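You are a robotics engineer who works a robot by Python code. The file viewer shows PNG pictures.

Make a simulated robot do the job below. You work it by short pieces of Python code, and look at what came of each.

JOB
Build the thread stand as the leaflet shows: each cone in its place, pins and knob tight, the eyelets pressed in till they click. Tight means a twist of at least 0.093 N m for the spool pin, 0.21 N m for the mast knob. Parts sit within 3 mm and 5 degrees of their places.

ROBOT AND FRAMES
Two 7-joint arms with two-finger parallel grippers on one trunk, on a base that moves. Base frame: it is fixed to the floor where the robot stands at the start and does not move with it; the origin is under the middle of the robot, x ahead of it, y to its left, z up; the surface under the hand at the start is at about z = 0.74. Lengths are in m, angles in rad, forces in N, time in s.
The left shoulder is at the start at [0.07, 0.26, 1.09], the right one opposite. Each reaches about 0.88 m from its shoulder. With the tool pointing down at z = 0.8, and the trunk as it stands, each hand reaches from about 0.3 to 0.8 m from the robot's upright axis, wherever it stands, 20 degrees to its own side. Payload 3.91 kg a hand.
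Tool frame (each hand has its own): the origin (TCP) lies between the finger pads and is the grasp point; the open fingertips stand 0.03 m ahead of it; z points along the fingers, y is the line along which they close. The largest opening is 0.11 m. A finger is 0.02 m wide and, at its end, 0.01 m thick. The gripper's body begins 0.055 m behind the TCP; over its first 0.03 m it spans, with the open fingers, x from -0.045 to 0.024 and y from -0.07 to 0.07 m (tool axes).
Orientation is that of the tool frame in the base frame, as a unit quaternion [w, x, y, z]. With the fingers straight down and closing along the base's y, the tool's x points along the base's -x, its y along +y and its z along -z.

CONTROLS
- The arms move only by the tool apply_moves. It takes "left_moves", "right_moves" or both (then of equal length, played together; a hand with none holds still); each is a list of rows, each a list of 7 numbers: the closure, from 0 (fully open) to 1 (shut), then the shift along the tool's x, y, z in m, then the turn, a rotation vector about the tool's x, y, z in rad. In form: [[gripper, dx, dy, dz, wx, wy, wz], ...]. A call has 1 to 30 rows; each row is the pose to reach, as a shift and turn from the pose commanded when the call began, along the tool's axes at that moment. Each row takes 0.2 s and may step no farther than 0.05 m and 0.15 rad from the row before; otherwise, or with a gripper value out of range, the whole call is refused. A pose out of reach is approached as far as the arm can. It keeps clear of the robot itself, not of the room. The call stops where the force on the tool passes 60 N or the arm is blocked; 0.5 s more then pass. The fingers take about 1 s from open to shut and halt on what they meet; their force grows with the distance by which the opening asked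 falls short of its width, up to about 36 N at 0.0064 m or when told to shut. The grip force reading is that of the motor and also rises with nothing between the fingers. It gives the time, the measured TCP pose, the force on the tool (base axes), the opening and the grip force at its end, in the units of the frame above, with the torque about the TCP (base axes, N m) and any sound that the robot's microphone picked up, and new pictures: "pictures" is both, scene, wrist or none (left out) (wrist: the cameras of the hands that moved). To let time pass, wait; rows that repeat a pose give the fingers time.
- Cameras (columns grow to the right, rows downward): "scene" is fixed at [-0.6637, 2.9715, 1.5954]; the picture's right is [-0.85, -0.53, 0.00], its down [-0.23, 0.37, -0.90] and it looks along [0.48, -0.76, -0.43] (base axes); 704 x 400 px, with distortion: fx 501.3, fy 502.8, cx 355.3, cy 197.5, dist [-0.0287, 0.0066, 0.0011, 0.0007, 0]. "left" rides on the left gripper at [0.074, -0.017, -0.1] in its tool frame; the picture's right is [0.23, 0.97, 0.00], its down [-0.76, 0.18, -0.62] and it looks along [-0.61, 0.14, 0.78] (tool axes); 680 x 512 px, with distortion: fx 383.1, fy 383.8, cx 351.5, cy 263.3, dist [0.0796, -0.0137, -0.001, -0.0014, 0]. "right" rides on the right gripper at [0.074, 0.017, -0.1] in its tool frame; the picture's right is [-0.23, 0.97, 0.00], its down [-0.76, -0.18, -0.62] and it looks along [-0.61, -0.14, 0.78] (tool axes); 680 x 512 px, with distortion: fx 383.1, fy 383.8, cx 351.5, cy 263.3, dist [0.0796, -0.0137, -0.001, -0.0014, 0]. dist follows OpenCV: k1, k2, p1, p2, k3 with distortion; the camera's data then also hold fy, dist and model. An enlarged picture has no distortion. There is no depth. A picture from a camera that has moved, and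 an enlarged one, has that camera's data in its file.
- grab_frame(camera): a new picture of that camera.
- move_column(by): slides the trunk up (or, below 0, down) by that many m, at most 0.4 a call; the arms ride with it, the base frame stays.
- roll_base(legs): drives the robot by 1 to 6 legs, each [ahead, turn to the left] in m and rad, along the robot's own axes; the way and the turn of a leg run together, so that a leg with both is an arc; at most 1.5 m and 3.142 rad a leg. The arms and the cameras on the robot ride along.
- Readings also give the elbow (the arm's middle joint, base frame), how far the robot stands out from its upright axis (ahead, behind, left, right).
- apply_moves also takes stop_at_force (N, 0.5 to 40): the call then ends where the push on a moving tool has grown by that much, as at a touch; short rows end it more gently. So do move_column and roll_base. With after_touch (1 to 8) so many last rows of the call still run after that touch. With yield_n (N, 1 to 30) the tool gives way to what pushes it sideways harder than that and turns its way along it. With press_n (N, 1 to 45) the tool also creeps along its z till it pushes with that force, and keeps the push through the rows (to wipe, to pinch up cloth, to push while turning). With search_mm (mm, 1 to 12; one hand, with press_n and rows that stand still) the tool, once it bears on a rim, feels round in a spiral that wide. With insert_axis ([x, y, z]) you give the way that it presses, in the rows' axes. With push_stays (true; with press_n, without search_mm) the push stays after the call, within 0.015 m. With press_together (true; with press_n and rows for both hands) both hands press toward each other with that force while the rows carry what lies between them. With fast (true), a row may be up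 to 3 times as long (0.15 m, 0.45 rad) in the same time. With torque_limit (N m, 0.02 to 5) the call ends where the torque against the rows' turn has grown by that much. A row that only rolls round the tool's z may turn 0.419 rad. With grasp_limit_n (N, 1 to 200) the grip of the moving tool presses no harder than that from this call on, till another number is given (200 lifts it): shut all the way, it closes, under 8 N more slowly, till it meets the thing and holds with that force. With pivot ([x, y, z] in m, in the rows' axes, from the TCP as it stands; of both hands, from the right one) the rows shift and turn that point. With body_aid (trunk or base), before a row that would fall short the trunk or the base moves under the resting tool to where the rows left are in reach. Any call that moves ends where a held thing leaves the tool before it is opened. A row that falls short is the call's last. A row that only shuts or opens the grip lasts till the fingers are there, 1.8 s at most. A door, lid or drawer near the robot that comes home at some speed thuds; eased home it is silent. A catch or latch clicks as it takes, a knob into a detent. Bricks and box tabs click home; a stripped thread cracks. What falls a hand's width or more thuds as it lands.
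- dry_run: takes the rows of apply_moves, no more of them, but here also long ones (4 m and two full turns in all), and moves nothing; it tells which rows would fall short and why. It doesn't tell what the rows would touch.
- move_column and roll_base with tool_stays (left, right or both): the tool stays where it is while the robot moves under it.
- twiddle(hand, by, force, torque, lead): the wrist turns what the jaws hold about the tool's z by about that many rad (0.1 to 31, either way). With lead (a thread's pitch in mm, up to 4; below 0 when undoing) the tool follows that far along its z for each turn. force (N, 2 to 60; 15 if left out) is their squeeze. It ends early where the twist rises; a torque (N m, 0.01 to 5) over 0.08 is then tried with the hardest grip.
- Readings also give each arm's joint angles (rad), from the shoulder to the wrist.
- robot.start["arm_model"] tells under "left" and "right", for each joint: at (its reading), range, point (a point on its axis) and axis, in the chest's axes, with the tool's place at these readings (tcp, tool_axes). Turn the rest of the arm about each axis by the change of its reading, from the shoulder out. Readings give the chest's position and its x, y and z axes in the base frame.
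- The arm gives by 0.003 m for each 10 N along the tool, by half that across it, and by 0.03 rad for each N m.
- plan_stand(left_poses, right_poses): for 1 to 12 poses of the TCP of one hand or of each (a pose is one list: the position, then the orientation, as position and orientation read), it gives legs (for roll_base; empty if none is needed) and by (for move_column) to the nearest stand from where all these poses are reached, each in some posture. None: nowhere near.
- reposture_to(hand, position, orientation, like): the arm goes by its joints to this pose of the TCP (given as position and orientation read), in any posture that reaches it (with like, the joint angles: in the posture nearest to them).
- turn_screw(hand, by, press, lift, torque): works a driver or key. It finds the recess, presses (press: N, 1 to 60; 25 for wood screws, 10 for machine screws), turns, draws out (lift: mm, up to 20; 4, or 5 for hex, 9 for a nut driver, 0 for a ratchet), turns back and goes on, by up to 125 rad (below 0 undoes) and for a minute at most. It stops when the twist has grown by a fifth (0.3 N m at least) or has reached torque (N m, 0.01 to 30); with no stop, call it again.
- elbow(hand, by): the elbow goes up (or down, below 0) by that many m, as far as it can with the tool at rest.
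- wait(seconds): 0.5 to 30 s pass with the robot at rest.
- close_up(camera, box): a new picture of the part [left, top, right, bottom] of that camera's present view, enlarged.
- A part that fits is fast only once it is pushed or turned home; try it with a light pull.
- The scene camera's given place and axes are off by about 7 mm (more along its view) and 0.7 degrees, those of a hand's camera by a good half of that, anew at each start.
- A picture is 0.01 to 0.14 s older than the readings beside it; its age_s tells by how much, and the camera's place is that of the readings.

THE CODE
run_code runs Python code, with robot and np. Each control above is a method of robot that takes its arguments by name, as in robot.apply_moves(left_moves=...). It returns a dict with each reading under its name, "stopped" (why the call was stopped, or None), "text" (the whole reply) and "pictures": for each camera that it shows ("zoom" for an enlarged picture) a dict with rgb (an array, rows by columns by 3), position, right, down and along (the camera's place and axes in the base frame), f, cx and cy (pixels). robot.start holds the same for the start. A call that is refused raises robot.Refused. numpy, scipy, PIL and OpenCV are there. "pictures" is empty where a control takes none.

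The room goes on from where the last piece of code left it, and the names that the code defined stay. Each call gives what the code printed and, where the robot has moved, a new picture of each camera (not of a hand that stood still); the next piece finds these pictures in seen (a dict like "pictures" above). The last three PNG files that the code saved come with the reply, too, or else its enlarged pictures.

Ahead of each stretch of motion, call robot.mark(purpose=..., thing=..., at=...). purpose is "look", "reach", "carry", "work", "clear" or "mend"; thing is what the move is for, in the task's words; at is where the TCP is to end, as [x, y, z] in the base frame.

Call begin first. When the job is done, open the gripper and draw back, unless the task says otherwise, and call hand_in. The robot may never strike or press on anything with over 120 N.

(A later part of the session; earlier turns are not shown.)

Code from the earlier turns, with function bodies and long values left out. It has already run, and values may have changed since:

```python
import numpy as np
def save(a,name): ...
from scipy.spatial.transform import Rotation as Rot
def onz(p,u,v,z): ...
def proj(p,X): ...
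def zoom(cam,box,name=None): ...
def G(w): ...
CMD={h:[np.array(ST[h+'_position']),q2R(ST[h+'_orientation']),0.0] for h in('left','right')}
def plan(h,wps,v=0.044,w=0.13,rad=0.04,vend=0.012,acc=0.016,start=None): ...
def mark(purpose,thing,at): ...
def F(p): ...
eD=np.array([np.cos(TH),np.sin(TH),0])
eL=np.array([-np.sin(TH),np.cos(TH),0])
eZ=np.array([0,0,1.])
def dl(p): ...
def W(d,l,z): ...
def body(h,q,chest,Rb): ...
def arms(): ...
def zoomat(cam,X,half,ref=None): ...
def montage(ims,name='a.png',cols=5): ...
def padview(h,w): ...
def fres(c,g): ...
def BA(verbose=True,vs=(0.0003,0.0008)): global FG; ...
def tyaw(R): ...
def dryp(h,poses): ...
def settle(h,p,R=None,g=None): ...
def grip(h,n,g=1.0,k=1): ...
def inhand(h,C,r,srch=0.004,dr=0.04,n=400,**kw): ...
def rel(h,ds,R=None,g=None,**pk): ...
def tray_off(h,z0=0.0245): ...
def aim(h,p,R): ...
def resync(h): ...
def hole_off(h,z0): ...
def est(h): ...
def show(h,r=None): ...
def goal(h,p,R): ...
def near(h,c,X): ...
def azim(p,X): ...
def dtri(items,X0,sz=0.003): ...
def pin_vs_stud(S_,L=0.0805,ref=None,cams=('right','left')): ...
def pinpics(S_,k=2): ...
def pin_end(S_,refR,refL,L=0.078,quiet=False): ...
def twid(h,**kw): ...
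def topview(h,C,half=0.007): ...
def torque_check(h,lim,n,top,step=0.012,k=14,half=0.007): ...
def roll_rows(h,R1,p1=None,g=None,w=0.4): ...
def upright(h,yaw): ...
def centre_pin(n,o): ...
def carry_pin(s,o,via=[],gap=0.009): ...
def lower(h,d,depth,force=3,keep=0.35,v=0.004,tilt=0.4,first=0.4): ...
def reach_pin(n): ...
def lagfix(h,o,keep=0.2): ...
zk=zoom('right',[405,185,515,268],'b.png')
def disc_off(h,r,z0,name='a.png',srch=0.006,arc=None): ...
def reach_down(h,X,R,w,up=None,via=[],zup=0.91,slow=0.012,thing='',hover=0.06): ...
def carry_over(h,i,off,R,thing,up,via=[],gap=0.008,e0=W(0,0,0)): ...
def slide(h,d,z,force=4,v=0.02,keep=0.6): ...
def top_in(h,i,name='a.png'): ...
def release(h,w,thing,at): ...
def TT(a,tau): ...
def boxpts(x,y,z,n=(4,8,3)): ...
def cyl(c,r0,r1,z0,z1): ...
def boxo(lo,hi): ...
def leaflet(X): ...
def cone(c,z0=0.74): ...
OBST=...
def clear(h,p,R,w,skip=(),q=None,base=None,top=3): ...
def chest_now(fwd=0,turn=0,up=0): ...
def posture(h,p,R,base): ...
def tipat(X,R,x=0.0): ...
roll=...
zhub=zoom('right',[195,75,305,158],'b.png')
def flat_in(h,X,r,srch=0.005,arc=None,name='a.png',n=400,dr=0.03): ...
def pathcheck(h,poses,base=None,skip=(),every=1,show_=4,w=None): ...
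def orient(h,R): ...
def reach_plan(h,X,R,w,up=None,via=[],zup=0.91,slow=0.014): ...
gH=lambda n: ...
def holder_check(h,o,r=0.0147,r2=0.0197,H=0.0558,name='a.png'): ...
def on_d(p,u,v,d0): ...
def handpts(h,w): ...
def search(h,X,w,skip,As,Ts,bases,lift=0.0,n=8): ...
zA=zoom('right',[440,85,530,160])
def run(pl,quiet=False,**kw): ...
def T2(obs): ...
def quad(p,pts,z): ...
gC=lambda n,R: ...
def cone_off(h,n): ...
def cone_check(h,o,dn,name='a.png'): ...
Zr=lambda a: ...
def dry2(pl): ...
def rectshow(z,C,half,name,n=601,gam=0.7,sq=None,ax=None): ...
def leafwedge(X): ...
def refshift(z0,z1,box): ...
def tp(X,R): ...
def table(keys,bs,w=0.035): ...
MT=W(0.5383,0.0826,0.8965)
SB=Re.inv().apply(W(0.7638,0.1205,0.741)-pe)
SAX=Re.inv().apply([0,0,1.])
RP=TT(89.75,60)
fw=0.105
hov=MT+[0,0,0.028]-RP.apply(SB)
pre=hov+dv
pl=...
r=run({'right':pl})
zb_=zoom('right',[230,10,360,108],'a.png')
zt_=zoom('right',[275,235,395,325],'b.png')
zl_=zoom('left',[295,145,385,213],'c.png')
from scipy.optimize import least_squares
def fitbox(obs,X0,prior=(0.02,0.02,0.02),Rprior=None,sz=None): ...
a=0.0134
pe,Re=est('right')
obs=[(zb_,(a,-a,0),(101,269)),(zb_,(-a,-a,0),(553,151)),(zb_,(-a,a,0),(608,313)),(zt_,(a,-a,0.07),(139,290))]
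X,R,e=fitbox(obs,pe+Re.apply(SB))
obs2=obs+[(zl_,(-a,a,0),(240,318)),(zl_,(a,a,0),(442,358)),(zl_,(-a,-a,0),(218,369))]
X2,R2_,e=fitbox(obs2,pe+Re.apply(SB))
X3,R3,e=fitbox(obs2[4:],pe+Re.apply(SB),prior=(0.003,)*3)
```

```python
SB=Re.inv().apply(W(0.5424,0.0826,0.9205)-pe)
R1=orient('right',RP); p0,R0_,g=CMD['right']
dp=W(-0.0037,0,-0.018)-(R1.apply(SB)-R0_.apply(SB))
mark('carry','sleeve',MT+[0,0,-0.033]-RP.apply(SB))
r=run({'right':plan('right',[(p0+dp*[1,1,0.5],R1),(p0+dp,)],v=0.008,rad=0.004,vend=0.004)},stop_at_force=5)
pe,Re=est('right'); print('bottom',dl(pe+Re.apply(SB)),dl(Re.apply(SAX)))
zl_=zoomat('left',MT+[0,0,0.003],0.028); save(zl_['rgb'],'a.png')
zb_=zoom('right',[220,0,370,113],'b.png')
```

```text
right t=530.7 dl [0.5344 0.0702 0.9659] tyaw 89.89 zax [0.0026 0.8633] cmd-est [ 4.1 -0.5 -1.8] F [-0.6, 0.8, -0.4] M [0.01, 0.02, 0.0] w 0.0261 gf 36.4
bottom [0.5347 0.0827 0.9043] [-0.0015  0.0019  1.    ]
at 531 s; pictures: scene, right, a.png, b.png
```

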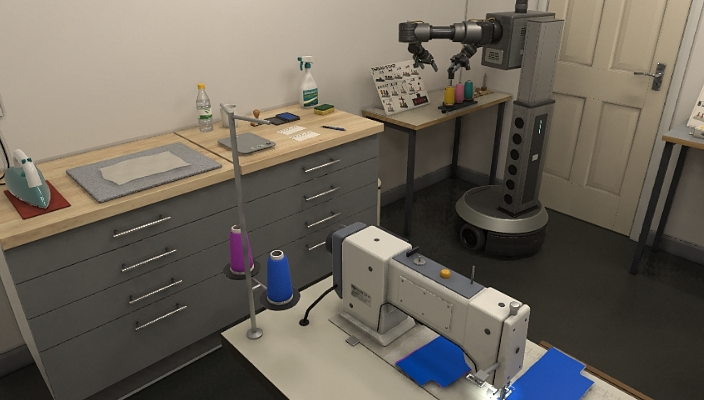

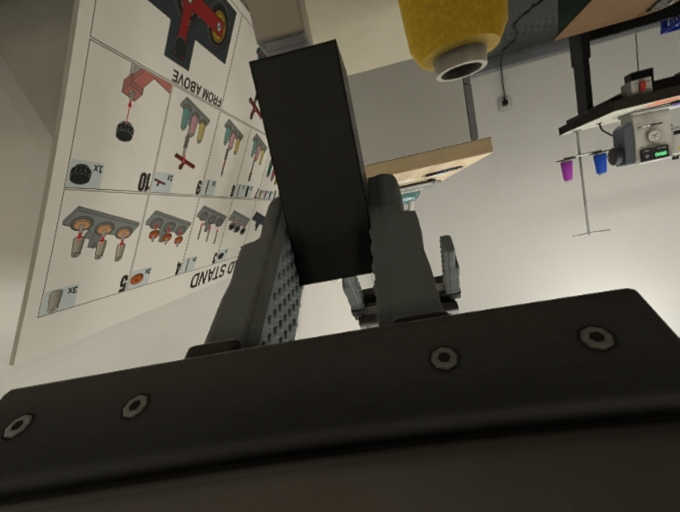

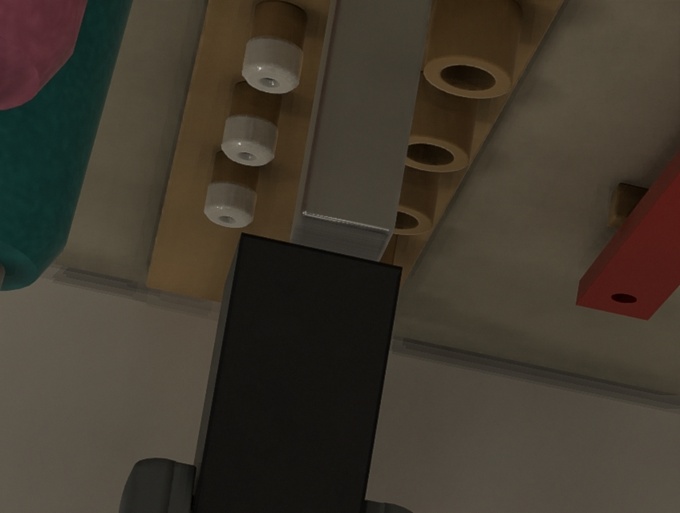

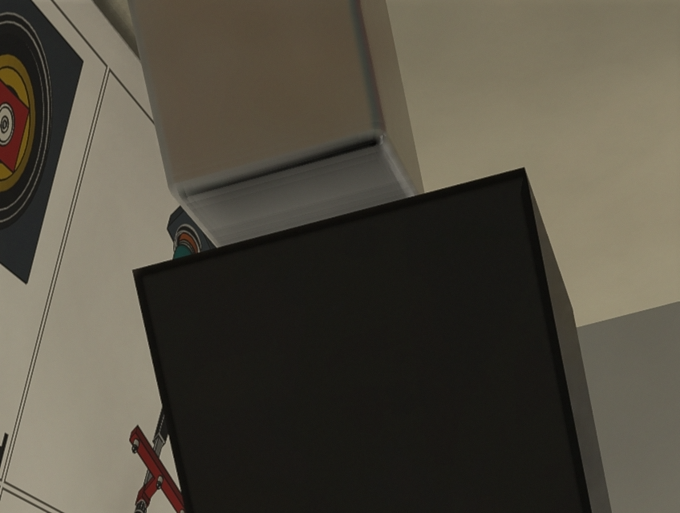

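```python
m=0.0079
Xs,Rs_,e=fitbox([(zb_,(a,-a,0),(133,270)),(zb_,(-a,-a,0),(524,168)),(zb_,(-a,a,0),(573,308)),(zl_,(-a,a,0),(241,234)),(zl_,(a,a,0),(402,267))],pe+Re.apply(SB),prior=(0.01,)*3); print('sleeve',dl(Xs),np.degrees(Rs_.as_rotvec()),e)
Xm,Rm,e=fitbox([(zb_,(m,-m,0),(170,190)),(zb_,(-m,-m,0),(385,132)),(zl_,(-m,m,0),(300,211)),(zl_,(m,m,0),(392,230))],MT,prior=(0.01,)*3); print('mast',dl(Xm),np.degrees(Rm.as_rotvec()),e)
print(dl(Xm-Xs)*1000)
```

```text
sleeve [0.5345 0.082  0.9041] [ 0.024   0.1921 -0.1895] [ 0.04  0.02 -0.16  0.01 -0.03  0.01 -0.07 -0.12 -0.08  0.07  0.01  0.1  -0.1 ]
mast [0.5381 0.0833 0.8967] [-0.0429  0.0942  0.1193] [ 0.03  0.    0.08 -0.07 -0.06 -0.05  0.17  0.11 -0.02  0.05  0.06]
[ 3.6027  1.3203 -7.4194]
at 531 s; pictures: none, as the robot has not moved
```

```python
SB=Re.inv().apply(Xs-pe); MT=W(0.5381,0.0830,0.8966); resync('right')
p0=CMD['right'][0]; dp=W(0.0036,0.001,-0.005)
r=run({'right':plan('right',[(p0+dp,)],v=0.004,vend=0.003)},stop_at_force=4)
pe,Re=est('right'); print('off',dl(MT-(pe+Re.apply(SB)))*1000,dl(Re.apply(SAX)))
zb_=zoom('right',[220,0,370,113],'b.png')
```

```text
right t=531.4 dl [0.5377 0.0706 0.9598] tyaw 89.81 zax [0.0038 0.8638] cmd-est [0.3 0.5 1.1] F [0.3, 0.2, -0.7] M [0.0, 0.0, 0.0] w 0.0261 gf 36.0
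off [ 0.2551  0.4474 -1.369 ] [-0.0015  0.0007  1.    ]
at 531 s; pictures: scene, right, b.png
```

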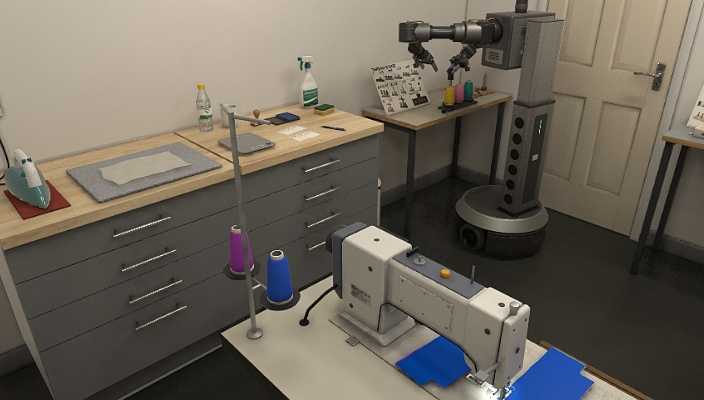

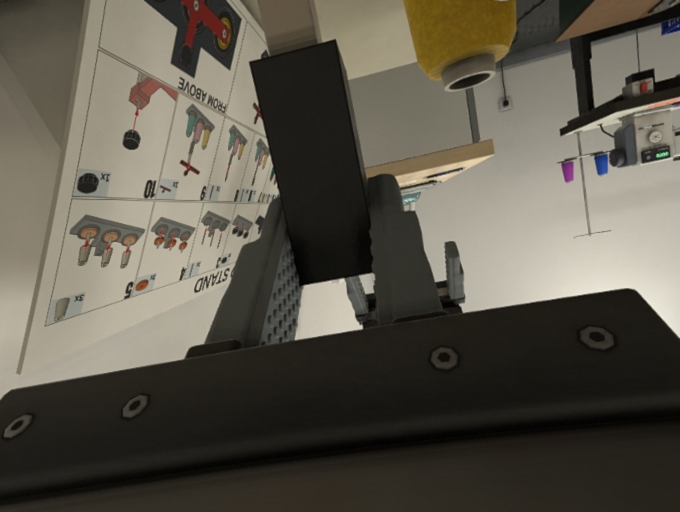

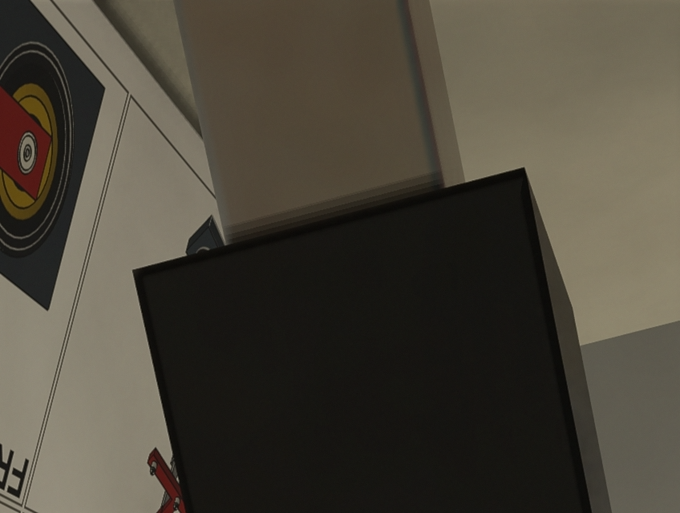

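```python
p0=CMD['right'][0]
pl=plan('right',[(p0-[0,0,0.006],)],v=0.003,vend=0.003); pl+=plan('right',[(p0-[0,0,0.042],)],v=0.005,vend=0.004,start=pl[-1])
r=run({'right':pl},stop_at_force=8)
pe,Re=est('right'); print('off',dl(MT-(pe+Re.apply(SB)))*1000,dl(Re.apply(SAX)))
```

```text
right t=534.3 dl [0.5384 0.0709 0.926 ] tyaw 89.82 zax [0.0039 0.8641] cmd-est [-0.5  0.2  0. ] F [-1.0, 0.6, 0.6] M [0.02, -0.02, 0.02] w 0.0261 gf 35.3
    stopped in row 11 (right hand): the force on the tool changed by as much as was asked; the commanded pose now lies on the row's line, as far along as the tool got
off [-0.536   0.119  32.4003] [-0.0022  0.0003  1.    ]
at 534 s; pictures: scene, right
```

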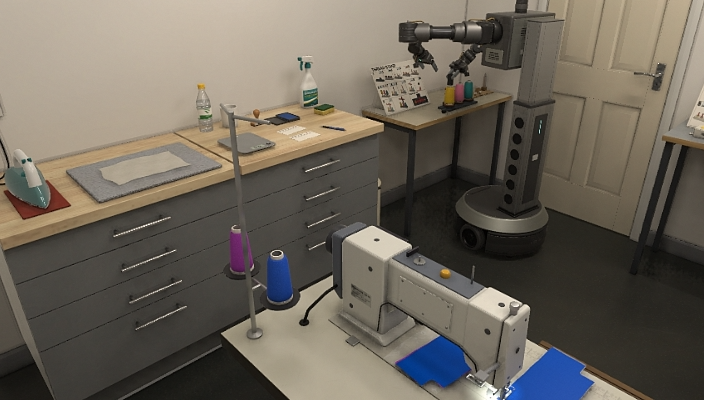

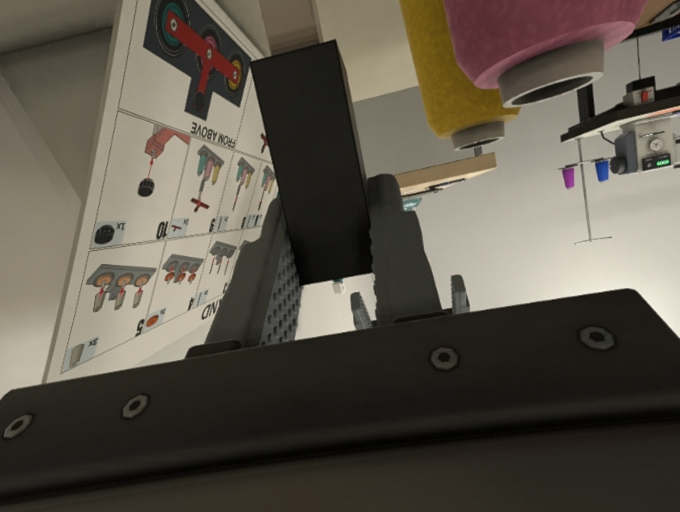

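```python
OBST['mast']=boxo((0.5245,0.069,0.75),(0.552,0.0965,0.934))
RM=TT(90,-24); XM=W(0.5715,-0.375,0.832); PM=tp(XM,RM)
p0,R0_,g=CMD['right']
def m2plan(g0):
    return plan('right',[(p0+W(0,-0.012,0.035),None,G(0.045)),(W(0.545,0.02,0.99),TT(90,25),G(0.045)),(W(0.56,-0.15,0.97),TT(90,-12),G(0.04)),(PM+W(0,0.01,0.10),RM,G(0.04)),(PM+[0,0,0.075],)],rad=0.04,start=(p0,R0_,g0))
pl=m2plan(G(0.045)); print(len(pl))
pathcheck('right',pl[2:]); pathcheck('right',pl[:3],skip=('mast',)); dryp('right',pl)
for p,R,g in pl:
    B=chest_now(); q,m=posture('right',p,R,B); print(np.round(dl(p),3),round(m,2),np.round(dl(body('right',q,*B)[0][2]),3),clear('right',p,R,0.11*(1-g),(),q,B,1))
```

```text
19
right min joint margin 0.20 [(12, 'mast', 'finger', [0.54, 0.05, 0.97]), (19, 'M2', 'finger', [0.57, -0.37, 0.92]), (28, 'rwall', 'cam', [0.57, -0.37, 0.92]), (62, 'pink2', 'finger', [0.54, 0.05, 0.97])]
right min joint margin 0.77 [(41, 'pink2', 'finger', [0.54, 0.06, 0.95]), (50, 'teal3', 'cam', [0.54, 0.06, 0.95]), (57, 'rwall', 'elbow', [0.54, 0.05, 0.96]), (80, 'pin2', 'finger', [0.54, 0.06, 0.95])]
right every row is in reach
[0.538 0.064 0.946] 0.83 [ 0.339 -0.301  1.141] [(8, 'mast', 'finger')]
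[0.539 0.054 0.963] 0.8 [ 0.342 -0.308  1.164] [(9, 'mast', 'finger')]
[0.54  0.047 0.97 ] 0.77 [ 0.353 -0.304  1.196] [(12, 'mast', 'finger')]
[0.542 0.039 0.976] 0.7 [ 0.362 -0.296  1.224] [(22, 'mast', 'finger')]
[0.543 0.031 0.981] 0.64 [ 0.37  -0.284  1.251] [(31, 'mast', 'finger')]
[0.544 0.023 0.985] 0.57 [ 0.378 -0.268  1.275] [(37, 'mast', 'finger')]
[0.547 0.001 0.988] 0.52 [ 0.381 -0.257  1.299] [(56, 'mast', 'finger')]
[ 0.55  -0.031  0.984] 0.48 [ 0.381 -0.251  1.317] [(75, 'teal3', 'finger')]
[ 0.552 -0.064  0.98 ] 0.41 [ 0.382 -0.244  1.326] [(80, 'teal3', 'finger')]
[ 0.555 -0.097  0.976] 0.35 [ 0.384 -0.236  1.333] [(92, 'teal3', 'finger')]
[ 0.558 -0.129  0.972] 0.3 [ 0.387 -0.228  1.336] [(114, 'teal3', 'finger')]
[ 0.561 -0.165  0.968] 0.25 [ 0.387 -0.23   1.331] [(135, 'rwall', 'elbow')]
[ 0.563 -0.207  0.964] 0.23 [ 0.381 -0.247  1.325] [(118, 'rwall', 'elbow')]
[ 0.565 -0.249  0.96 ] 0.22 [ 0.376 -0.262  1.318] [(103, 'rwall', 'elbow')]
[ 0.568 -0.29   0.955] 0.2 [ 0.37  -0.277  1.306] [(80, 'M2', 'finger')]
[ 0.57  -0.326  0.952] 0.2 [ 0.366 -0.286  1.298] [(57, 'M2', 'finger')]
[ 0.571 -0.353  0.948] 0.21 [ 0.363 -0.292  1.29 ] [(42, 'rwall', 'cam')]
[ 0.572 -0.364  0.933] 0.22 [ 0.363 -0.295  1.276] [(27, 'M2', 'finger')]
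[ 0.572 -0.368  0.923] 0.22 [ 0.362 -0.296  1.266] [(19, 'M2', 'finger')]
at 534 s; pictures: scene
```

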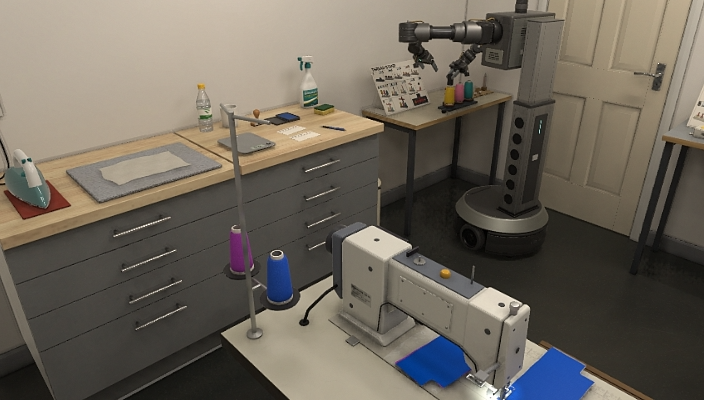

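```python
release('right',0.045,'sleeve',p0+W(0,-0.012,0.035))
mark('reach','upper mast',PM+[0,0,0.075])
r=run({'right':pl}); arms()
C=W(0.5715,-0.375,0.848); zM3=zoomat('right',C,0.02); save(zM3['rgb'],'b.png'); rectshow(zM3,C,0.018,'a.png',sq=0.016);
```

```text
right t=539.1 dl [ 0.5731 -0.3678  0.9187] tyaw 89.84 zax [ 0.0008 -0.4062] cmd-est [-1.6  0.2  4.7] F [-0.5, 0.4, -0.5] M [0.01, 0.03, 0.03] w 0.0402 gf 0.0
left q [1.62, 1.11, -1.806, 2.049, -0.684, 0.276, 1.173] elbow dl [0.3723 0.7108 1.2547] tcp dl [0.5237 0.3389 1.0177]
right q [1.676, 0.45, -2.304, 1.079, -1.199, 0.028, 0.51] elbow dl [ 0.365  -0.2927  1.2694] tcp dl [ 0.5743 -0.3684  0.918 ]
chest [0.0567, 0.1653, 1.2521] base [0.0579, 0.1636, -0.407] out [0.692, 0.284, 0.659, 0.493]
at 539 s; pictures: scene, right, b.png, a.png
```

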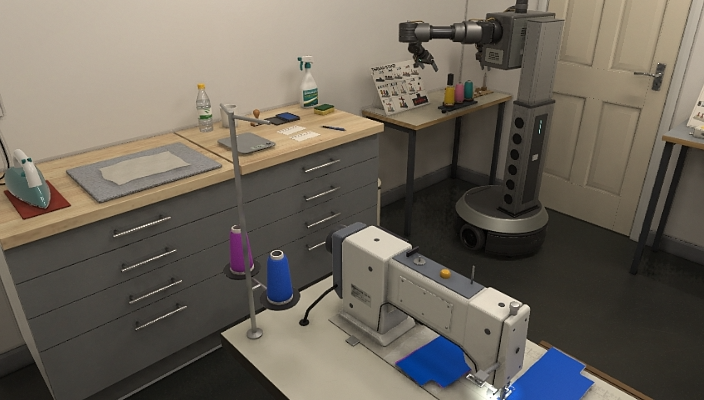

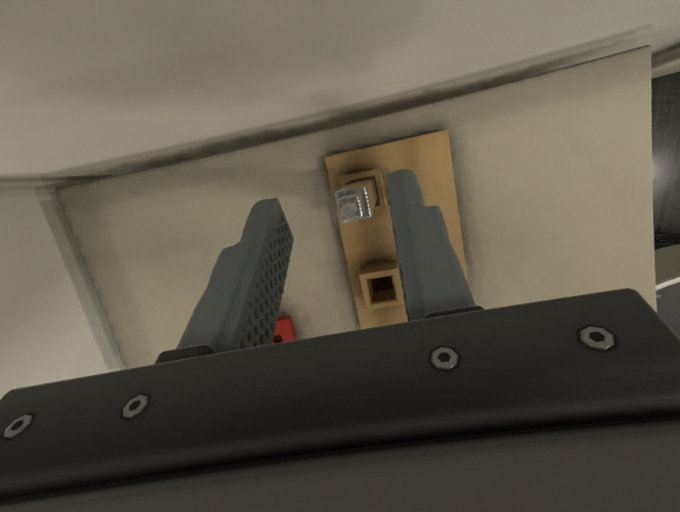

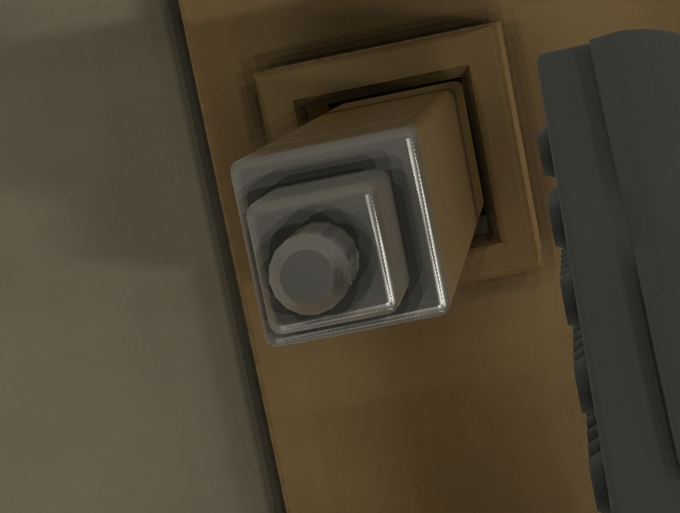

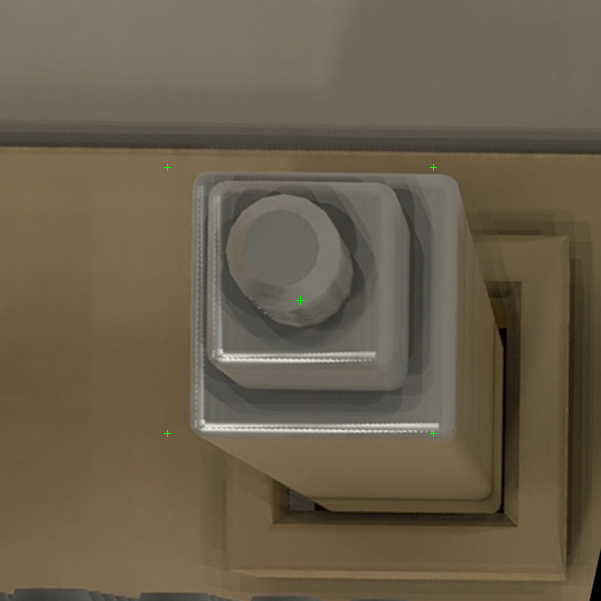

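```python
XM=W(0.5712,-0.3765,0.832); PM=tp(XM,RM)
pe=est('right')[0]; p0=CMD['right'][0]; lag=p0-pe
tg=PM+lag*[0.6,0.6,0.3]
mark('reach','upper mast',PM)
pl=plan('right',[(tg+[0,0,0.04],None,G(0.034)),(tg,)],v=0.012,rad=0.01,vend=0.006)
r=run({'right':pl},stop_at_force=6)
e=est('right')[0]-PM; print('err',dl(e)*1000)
if not r['stopped'] and abs(dl(e)[0])<0.0015: grip('right',36)
```

```text
right t=542.5 dl [ 0.5692 -0.369   0.8465] tyaw 89.83 zax [ 0.0003 -0.4078] cmd-est [ 1.  -0.1  3.4] F [0.0, 0.1, 0.4] M [0.03, 0.03, 0.05] w 0.034 gf 0.0
err [-1.9506  0.193  -1.949 ]
at 543 s; pictures: scene, right
```

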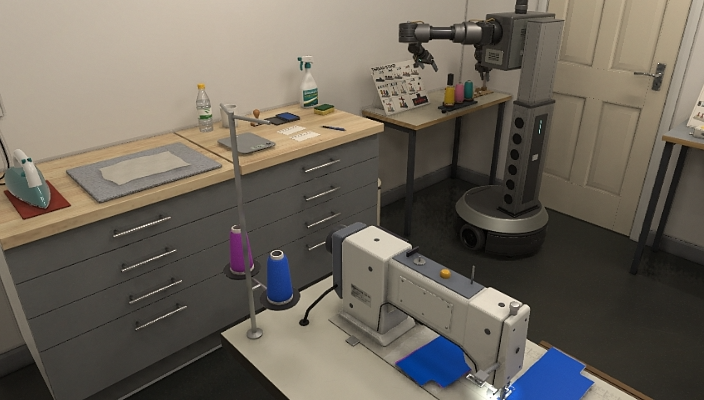

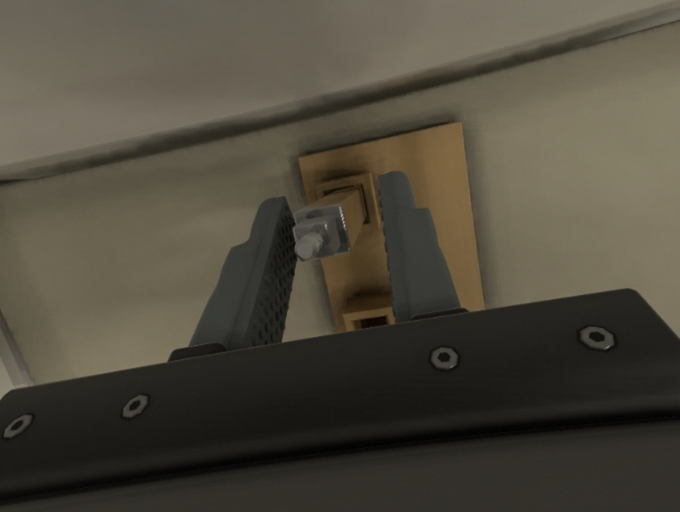

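```python
C=W(0.5712,-0.3765,0.848); zM4=zoomat('right',C,0.018); rectshow(zM4,C,0.018,'a.png',sq=0.016);
p0,R0_,g=CMD['right']
run({'right':[(p0+W(0.002,0,0.001),R0_,G(0.028)),(p0+W(0.002,0,0.001),R0_,1.0)]},grasp_limit_n=200)
zM5=zoomat('right',C,0.018); rectshow(zM5,C,0.018,'b.png',sq=0.016);
```

```text
right t=543.2 dl [ 0.5699 -0.3693  0.8472] tyaw 89.83 zax [-0.     -0.4074] cmd-est [2.3 0.2 3.6] F [-0.1, 0.9, 0.1] M [0.06, 0.08, -0.02] w 0.0154 gf 35.6
at 543 s; pictures: scene, right, a.png, b.png
```

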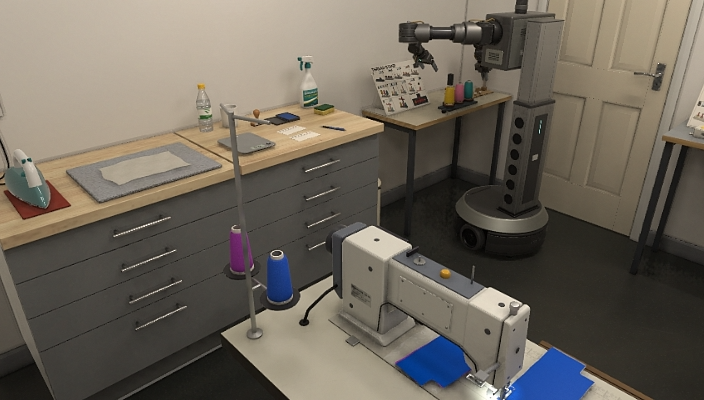

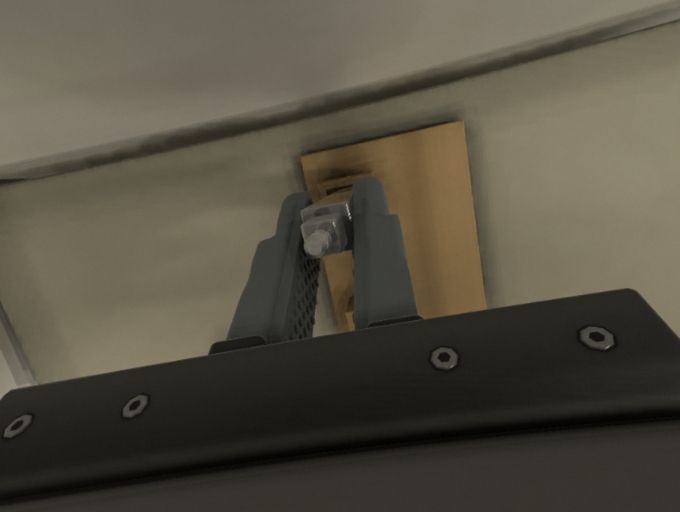

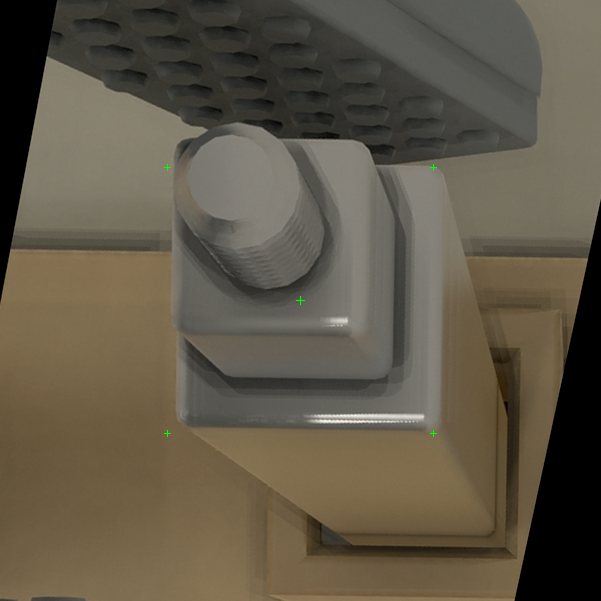

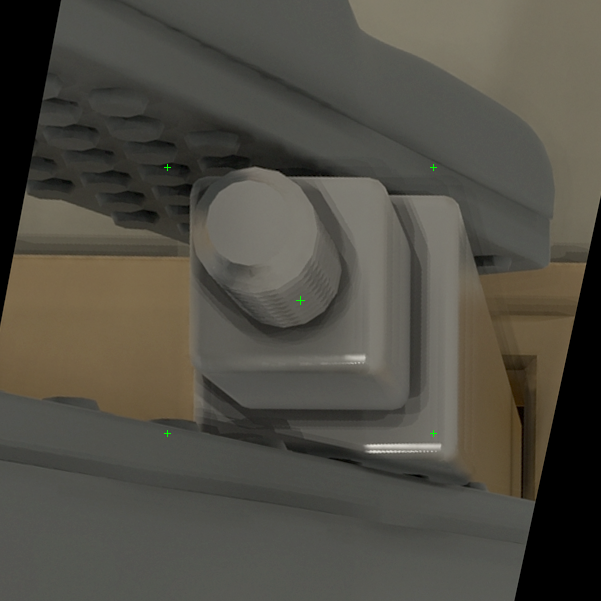

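```python
pe,Re=est('right')
MSH=Re.inv().apply(W(0.5694,-0.3780,0.848)-pe); MAX=Re.inv().apply([0,0,1.]); MB=MSH-0.101*MAX; print(MSH,MAX,MB)
ST_=W(0.5381,0.083,0.9336)
RP=TT(179.75,-24); hov=ST_+[0,0,0.018]-RP.apply(MB); print(dl(hov))
p0,R0_,g=CMD['right']; OBST.pop('M2',None)
pl=plan('right',[(p0+[0,0,0.035],)],v=0.02,vend=0.04)
pl+=plan('right',[(p0+W(0,0.005,0.07),),(W(0.555,-0.22,1.02),orient('right',TT(125,-24))),(hov+W(0,-0.07,0.012),orient('right',RP)),(hov,)],rad=0.04,start=pl[-1])
print(len(pl)); c=pathcheck('right',pl,w=0.016); ok=dryp('right',pl)
print([round(min(f(np.array([dl(p+R.apply(MB))]))[0] for n,f in OBST.items() if n not in('table',)),3) for p,R,g in pl])
if ok and c>15:
    mark('carry','upper mast',hov); r=run({'right':pl}); arms()
    pe,Re=est('right'); print('off',dl(ST_-(pe+Re.apply(MB)))*1000,dl(Re.apply(MAX)))
```

```text
[0.0082 0.0005 0.0028] [ 0.4074 -0.0013 -0.9132] [-0.0329  0.0006  0.0951]
[0.5295 0.0837 1.0518]
20
right min joint margin 0.22 [(26, 'rwall', 'cam', [0.57, -0.37, 0.86]), (86, 'mast', 'finger', [0.53, 0.08, 1.05]), (92, 'table', 'finger', [0.57, -0.37, 0.86]), (122, 'redarm', 'finger', [0.57, -0.37, 0.86])]
right every row is in reach
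[np.float64(0.069), np.float64(0.069), np.float64(0.069), np.float64(0.072), np.float64(0.091), np.float64(0.121), np.float64(0.14), np.float64(0.159), np.float64(0.176), np.float64(0.186), np.float64(0.16), np.float64(0.135), np.float64(0.114), np.float64(0.099), np.float64(0.091), np.float64(0.081), np.float64(0.053), np.float64(0.028), np.float64(0.019), np.float64(0.018)]
right t=547.8 dl [0.5313 0.0827 1.0498] tyaw 179.57 zax [ 0.4083 -0.0016] cmd-est [-1.8  1.   2.1] F [-0.2, 0.5, -0.4] M [0.01, 0.0, -0.02] w 0.0153 gf 36.2
left q [1.621, 1.11, -1.805, 2.049, -0.684, 0.276, 1.173] elbow dl [0.374  0.7103 1.2546] tcp dl [0.5239 0.3392 1.0175]
right q [1.957, 0.019, -1.929, 1.861, -1.171, -0.147, 0.106] elbow dl [ 0.3955 -0.1293  1.3821] tcp dl [0.5307 0.0833 1.0485]
chest [0.0573, 0.1658, 1.2515] base [0.0579, 0.1636, -0.407] out [0.571, 0.284, 0.66, 0.326]
off [ -1.944    0.8221 -15.9617] [-0.001  -0.0003  1.    ]
at 548 s; pictures: scene, right
```

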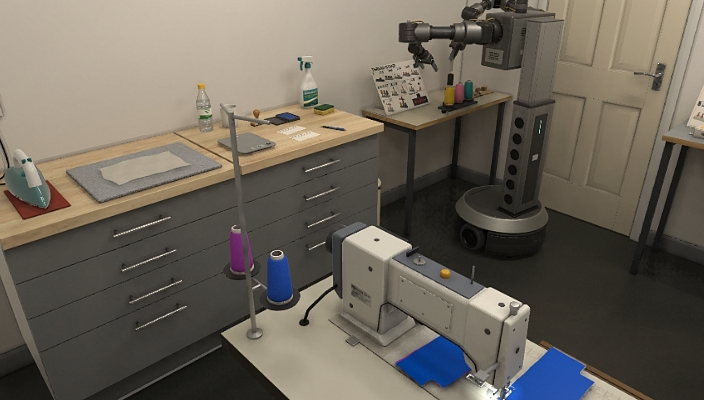

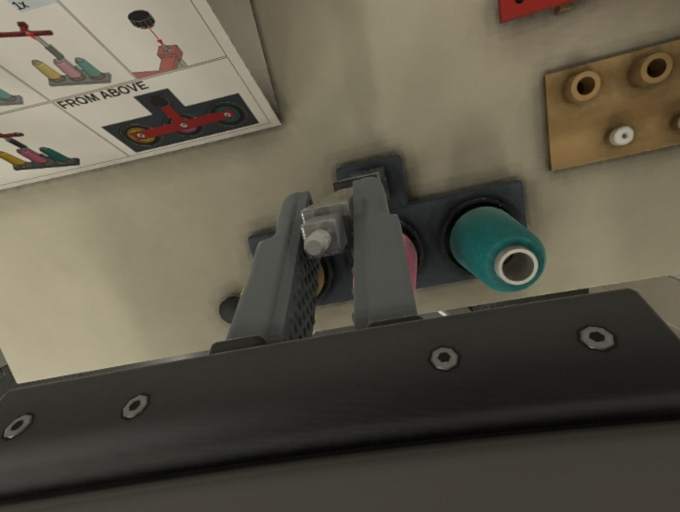

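```python
zr_=zoom('right',[285,160,400,246],'a.png')
zl_=zoomat('left',ST_+[0,0,0.008],0.026); save(zl_['rgb'],'b.png')
zl2_=zoomat('left',ST_+[0,0,0.065],0.09); save(zl2_['rgb'],'c.png')
```

```text
at 548 s; pictures: a.png, b.png, c.png
```

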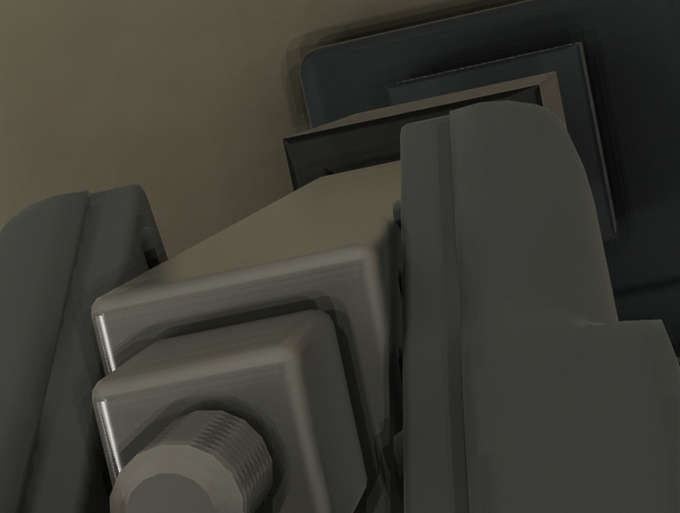

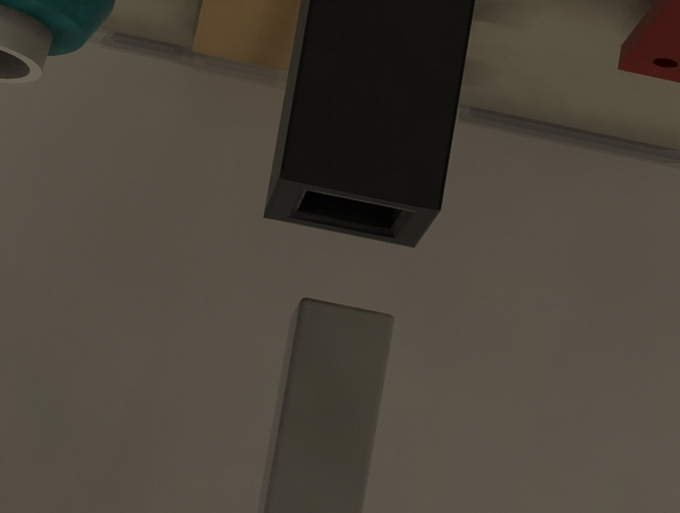

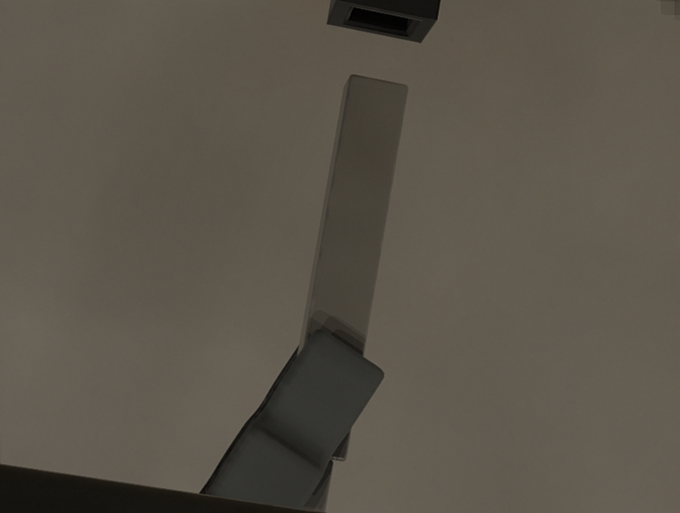

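```python
a=0.0134; m=0.0078
Xs,Rs_,e=fitbox([(zl_,(-a,a,0),(280,178)),(zl_,(a,a,0),(441,209)),(zl_,(a,-a,0),(415,247)),(zl_,(-a,-a,0),(264,217)),(zr_,(a,a,0),(284,139)),(zr_,(a,-a,0),(539,86))],ST_,prior=(0.01,)*3); print('sleeve',dl(Xs),np.degrees(Rs_.as_rotvec()),e)
pe,Re=est('right')
Xm,Rm,e=fitbox([(zl_,(-m,m,0),(302,298)),(zl_,(m,m,0),(394,317)),(zr_,(m,m,0),(322,176)),(zl2_,(m,m,0.1),(346,460)),(zr_,(m,m,0.1),(94,300)),(zr_,(m,-m,0.1),(372,245))],pe+Re.apply(MB),prior=(0.02,)*3); print('mast',dl(Xm),np.degrees(Rm.as_rotvec()),e)
print(dl(Xs-Xm)*1000)
```

```text
sleeve [0.5386 0.0818 0.9336] [ 0.0841  0.189  -0.3961] [-0.16 -0.17 -0.24  0.05 -0.16  0.   -0.03  0.02 -0.05 -0.15 -0.13 -0.41  0.04  0.1  -0.21]
mast [0.5402 0.0819 0.9511] [-0.1684 -0.1479 -0.6853] [-0.06 -0.29  0.02 -0.35  0.1  -0.14 -0.4   0.57 -0.16 -0.09  0.07 -0.24 -0.04 -0.04 -0.18]
[ -1.6585  -0.0602 -17.5328]
at 548 s; pictures: none, as the robot has not moved
```

```python
MB=Re.inv().apply(Xm-pe); ST_=Xs.copy()
r=lower('right',Xs-Xm,0.0145,force=4,keep=0.4,v=0.006,tilt=0)
pe,Re=est('right'); print('off',dl(ST_-(pe+Re.apply(MB)))*1000,dl(Re.apply(MAX)))
zl_=zoomat('left',ST_+[0,0,0.004],0.022); save(zl_['rgb'],'b.png'); zr_=zoom('right',[300,150,400,225],'a.png')
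```

```text
right t=548.8 dl [0.529  0.0811 1.0368] tyaw 179.51 zax [ 0.4077 -0.0018] cmd-est [-0.1  1.9  0.6] F [-0.8, 0.0, -1.0] M [0.01, 0.02, 0.01] w 0.0153 gf 35.9
went [ -2.3  -1.6 -13. ]
off [ 0.6815  1.5346 -4.5245] [-0.0004 -0.0006  1.    ]
at 549 s; pictures: scene, right, b.png, a.png
```

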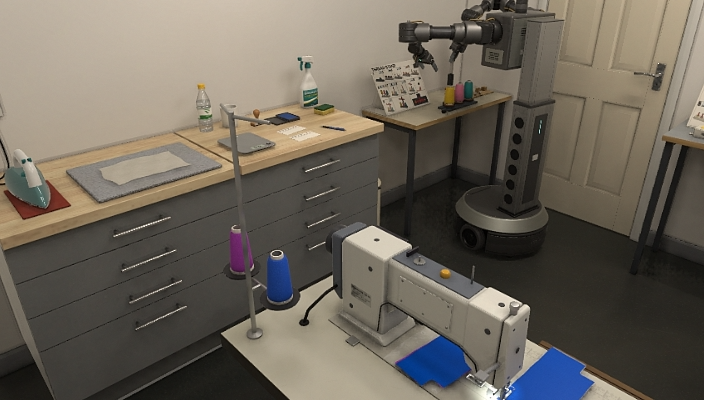

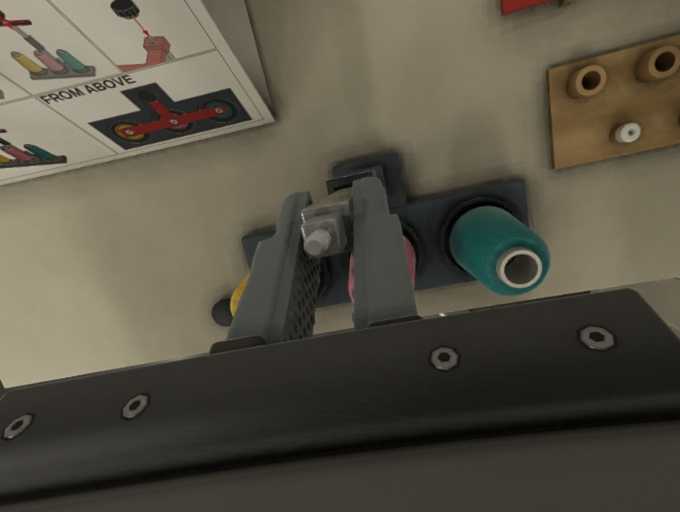

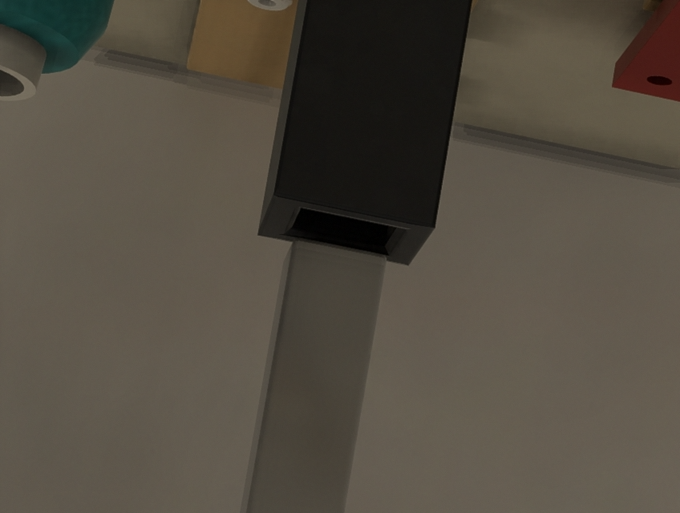

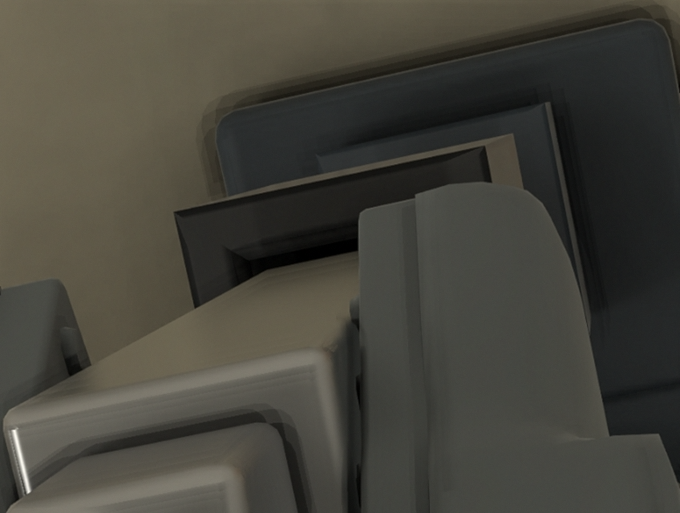

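```python
p0=CMD['right'][0]; dd=W(0.0006,0.0012,0)
pl=plan('right',[(p0+dd-[0,0,0.0025],),(p0+dd-[0,0,0.009],)],v=0.003,vend=0.004,rad=0.001); pl+=plan('right',[(p0+dd-[0,0,0.046],)],v=0.005,vend=0.004,start=pl[-1])
r=run({'right':pl},stop_at_force=10)
pe,Re=est('right'); print('off',dl(ST_-(pe+Re.apply(MB)))*1000,dl(Re.apply(MAX)))
zl_=zoomat('left',W(0.538,0.082,0.9),0.06); save(zl_['rgb'],'b.png')
```

```text
right t=551.8 dl [0.5288 0.0829 0.9995] tyaw 179.52 zax [ 0.4134 -0.0026] cmd-est [0.7 1.3 0. ] F [0.1, -0.3, -0.1] M [-0.01, -0.03, -0.01] w 0.0153 gf 35.4
    stopped in row 12 (right hand): the force on the tool changed by as much as was asked; the commanded pose now lies on the row's line, as far along as the tool got
off [ 0.2888 -0.1815 32.6888] [-0.0066  0.0004  1.    ]
at 552 s; pictures: scene, right, b.png
```

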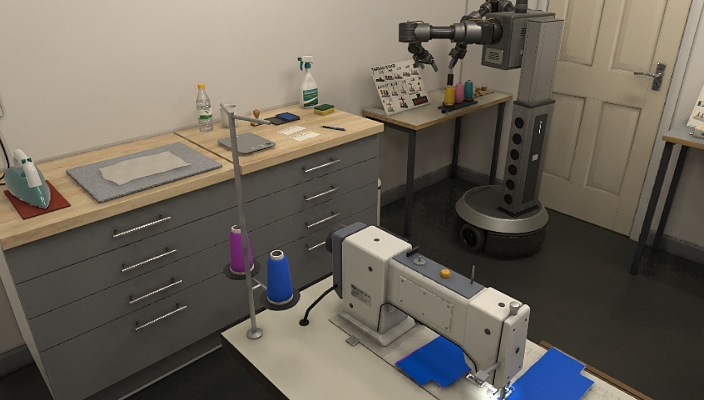

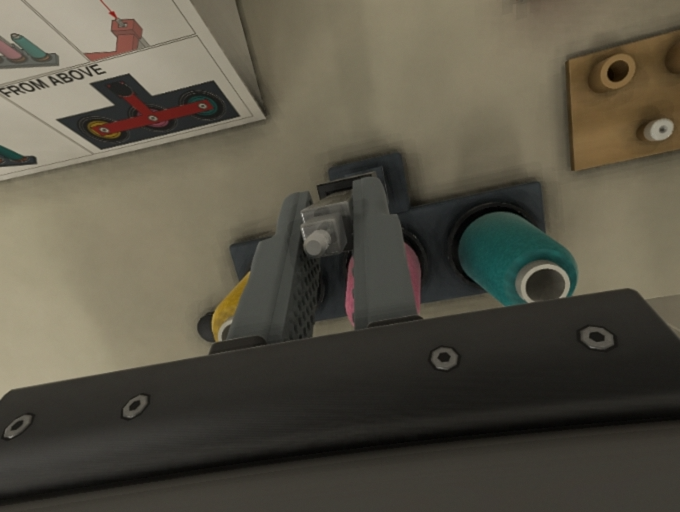

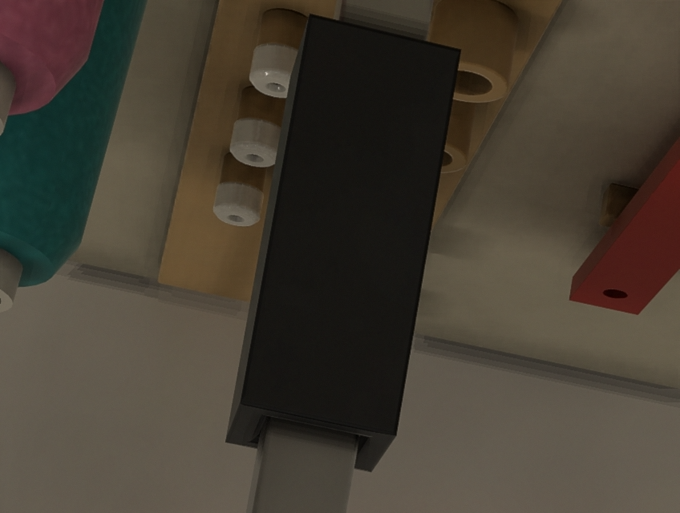

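```python
zrd=zoomat('left',W(0.70,-0.176,0.76),0.07)
montage([zhub['rgb'],zA['rgb'],zrd['rgb'],zk['rgb']],'a.png',2)
z9=zoom('right',[0,0,260,196],'b.png')
```

```text
at 552 s; pictures: a.png, b.png
```

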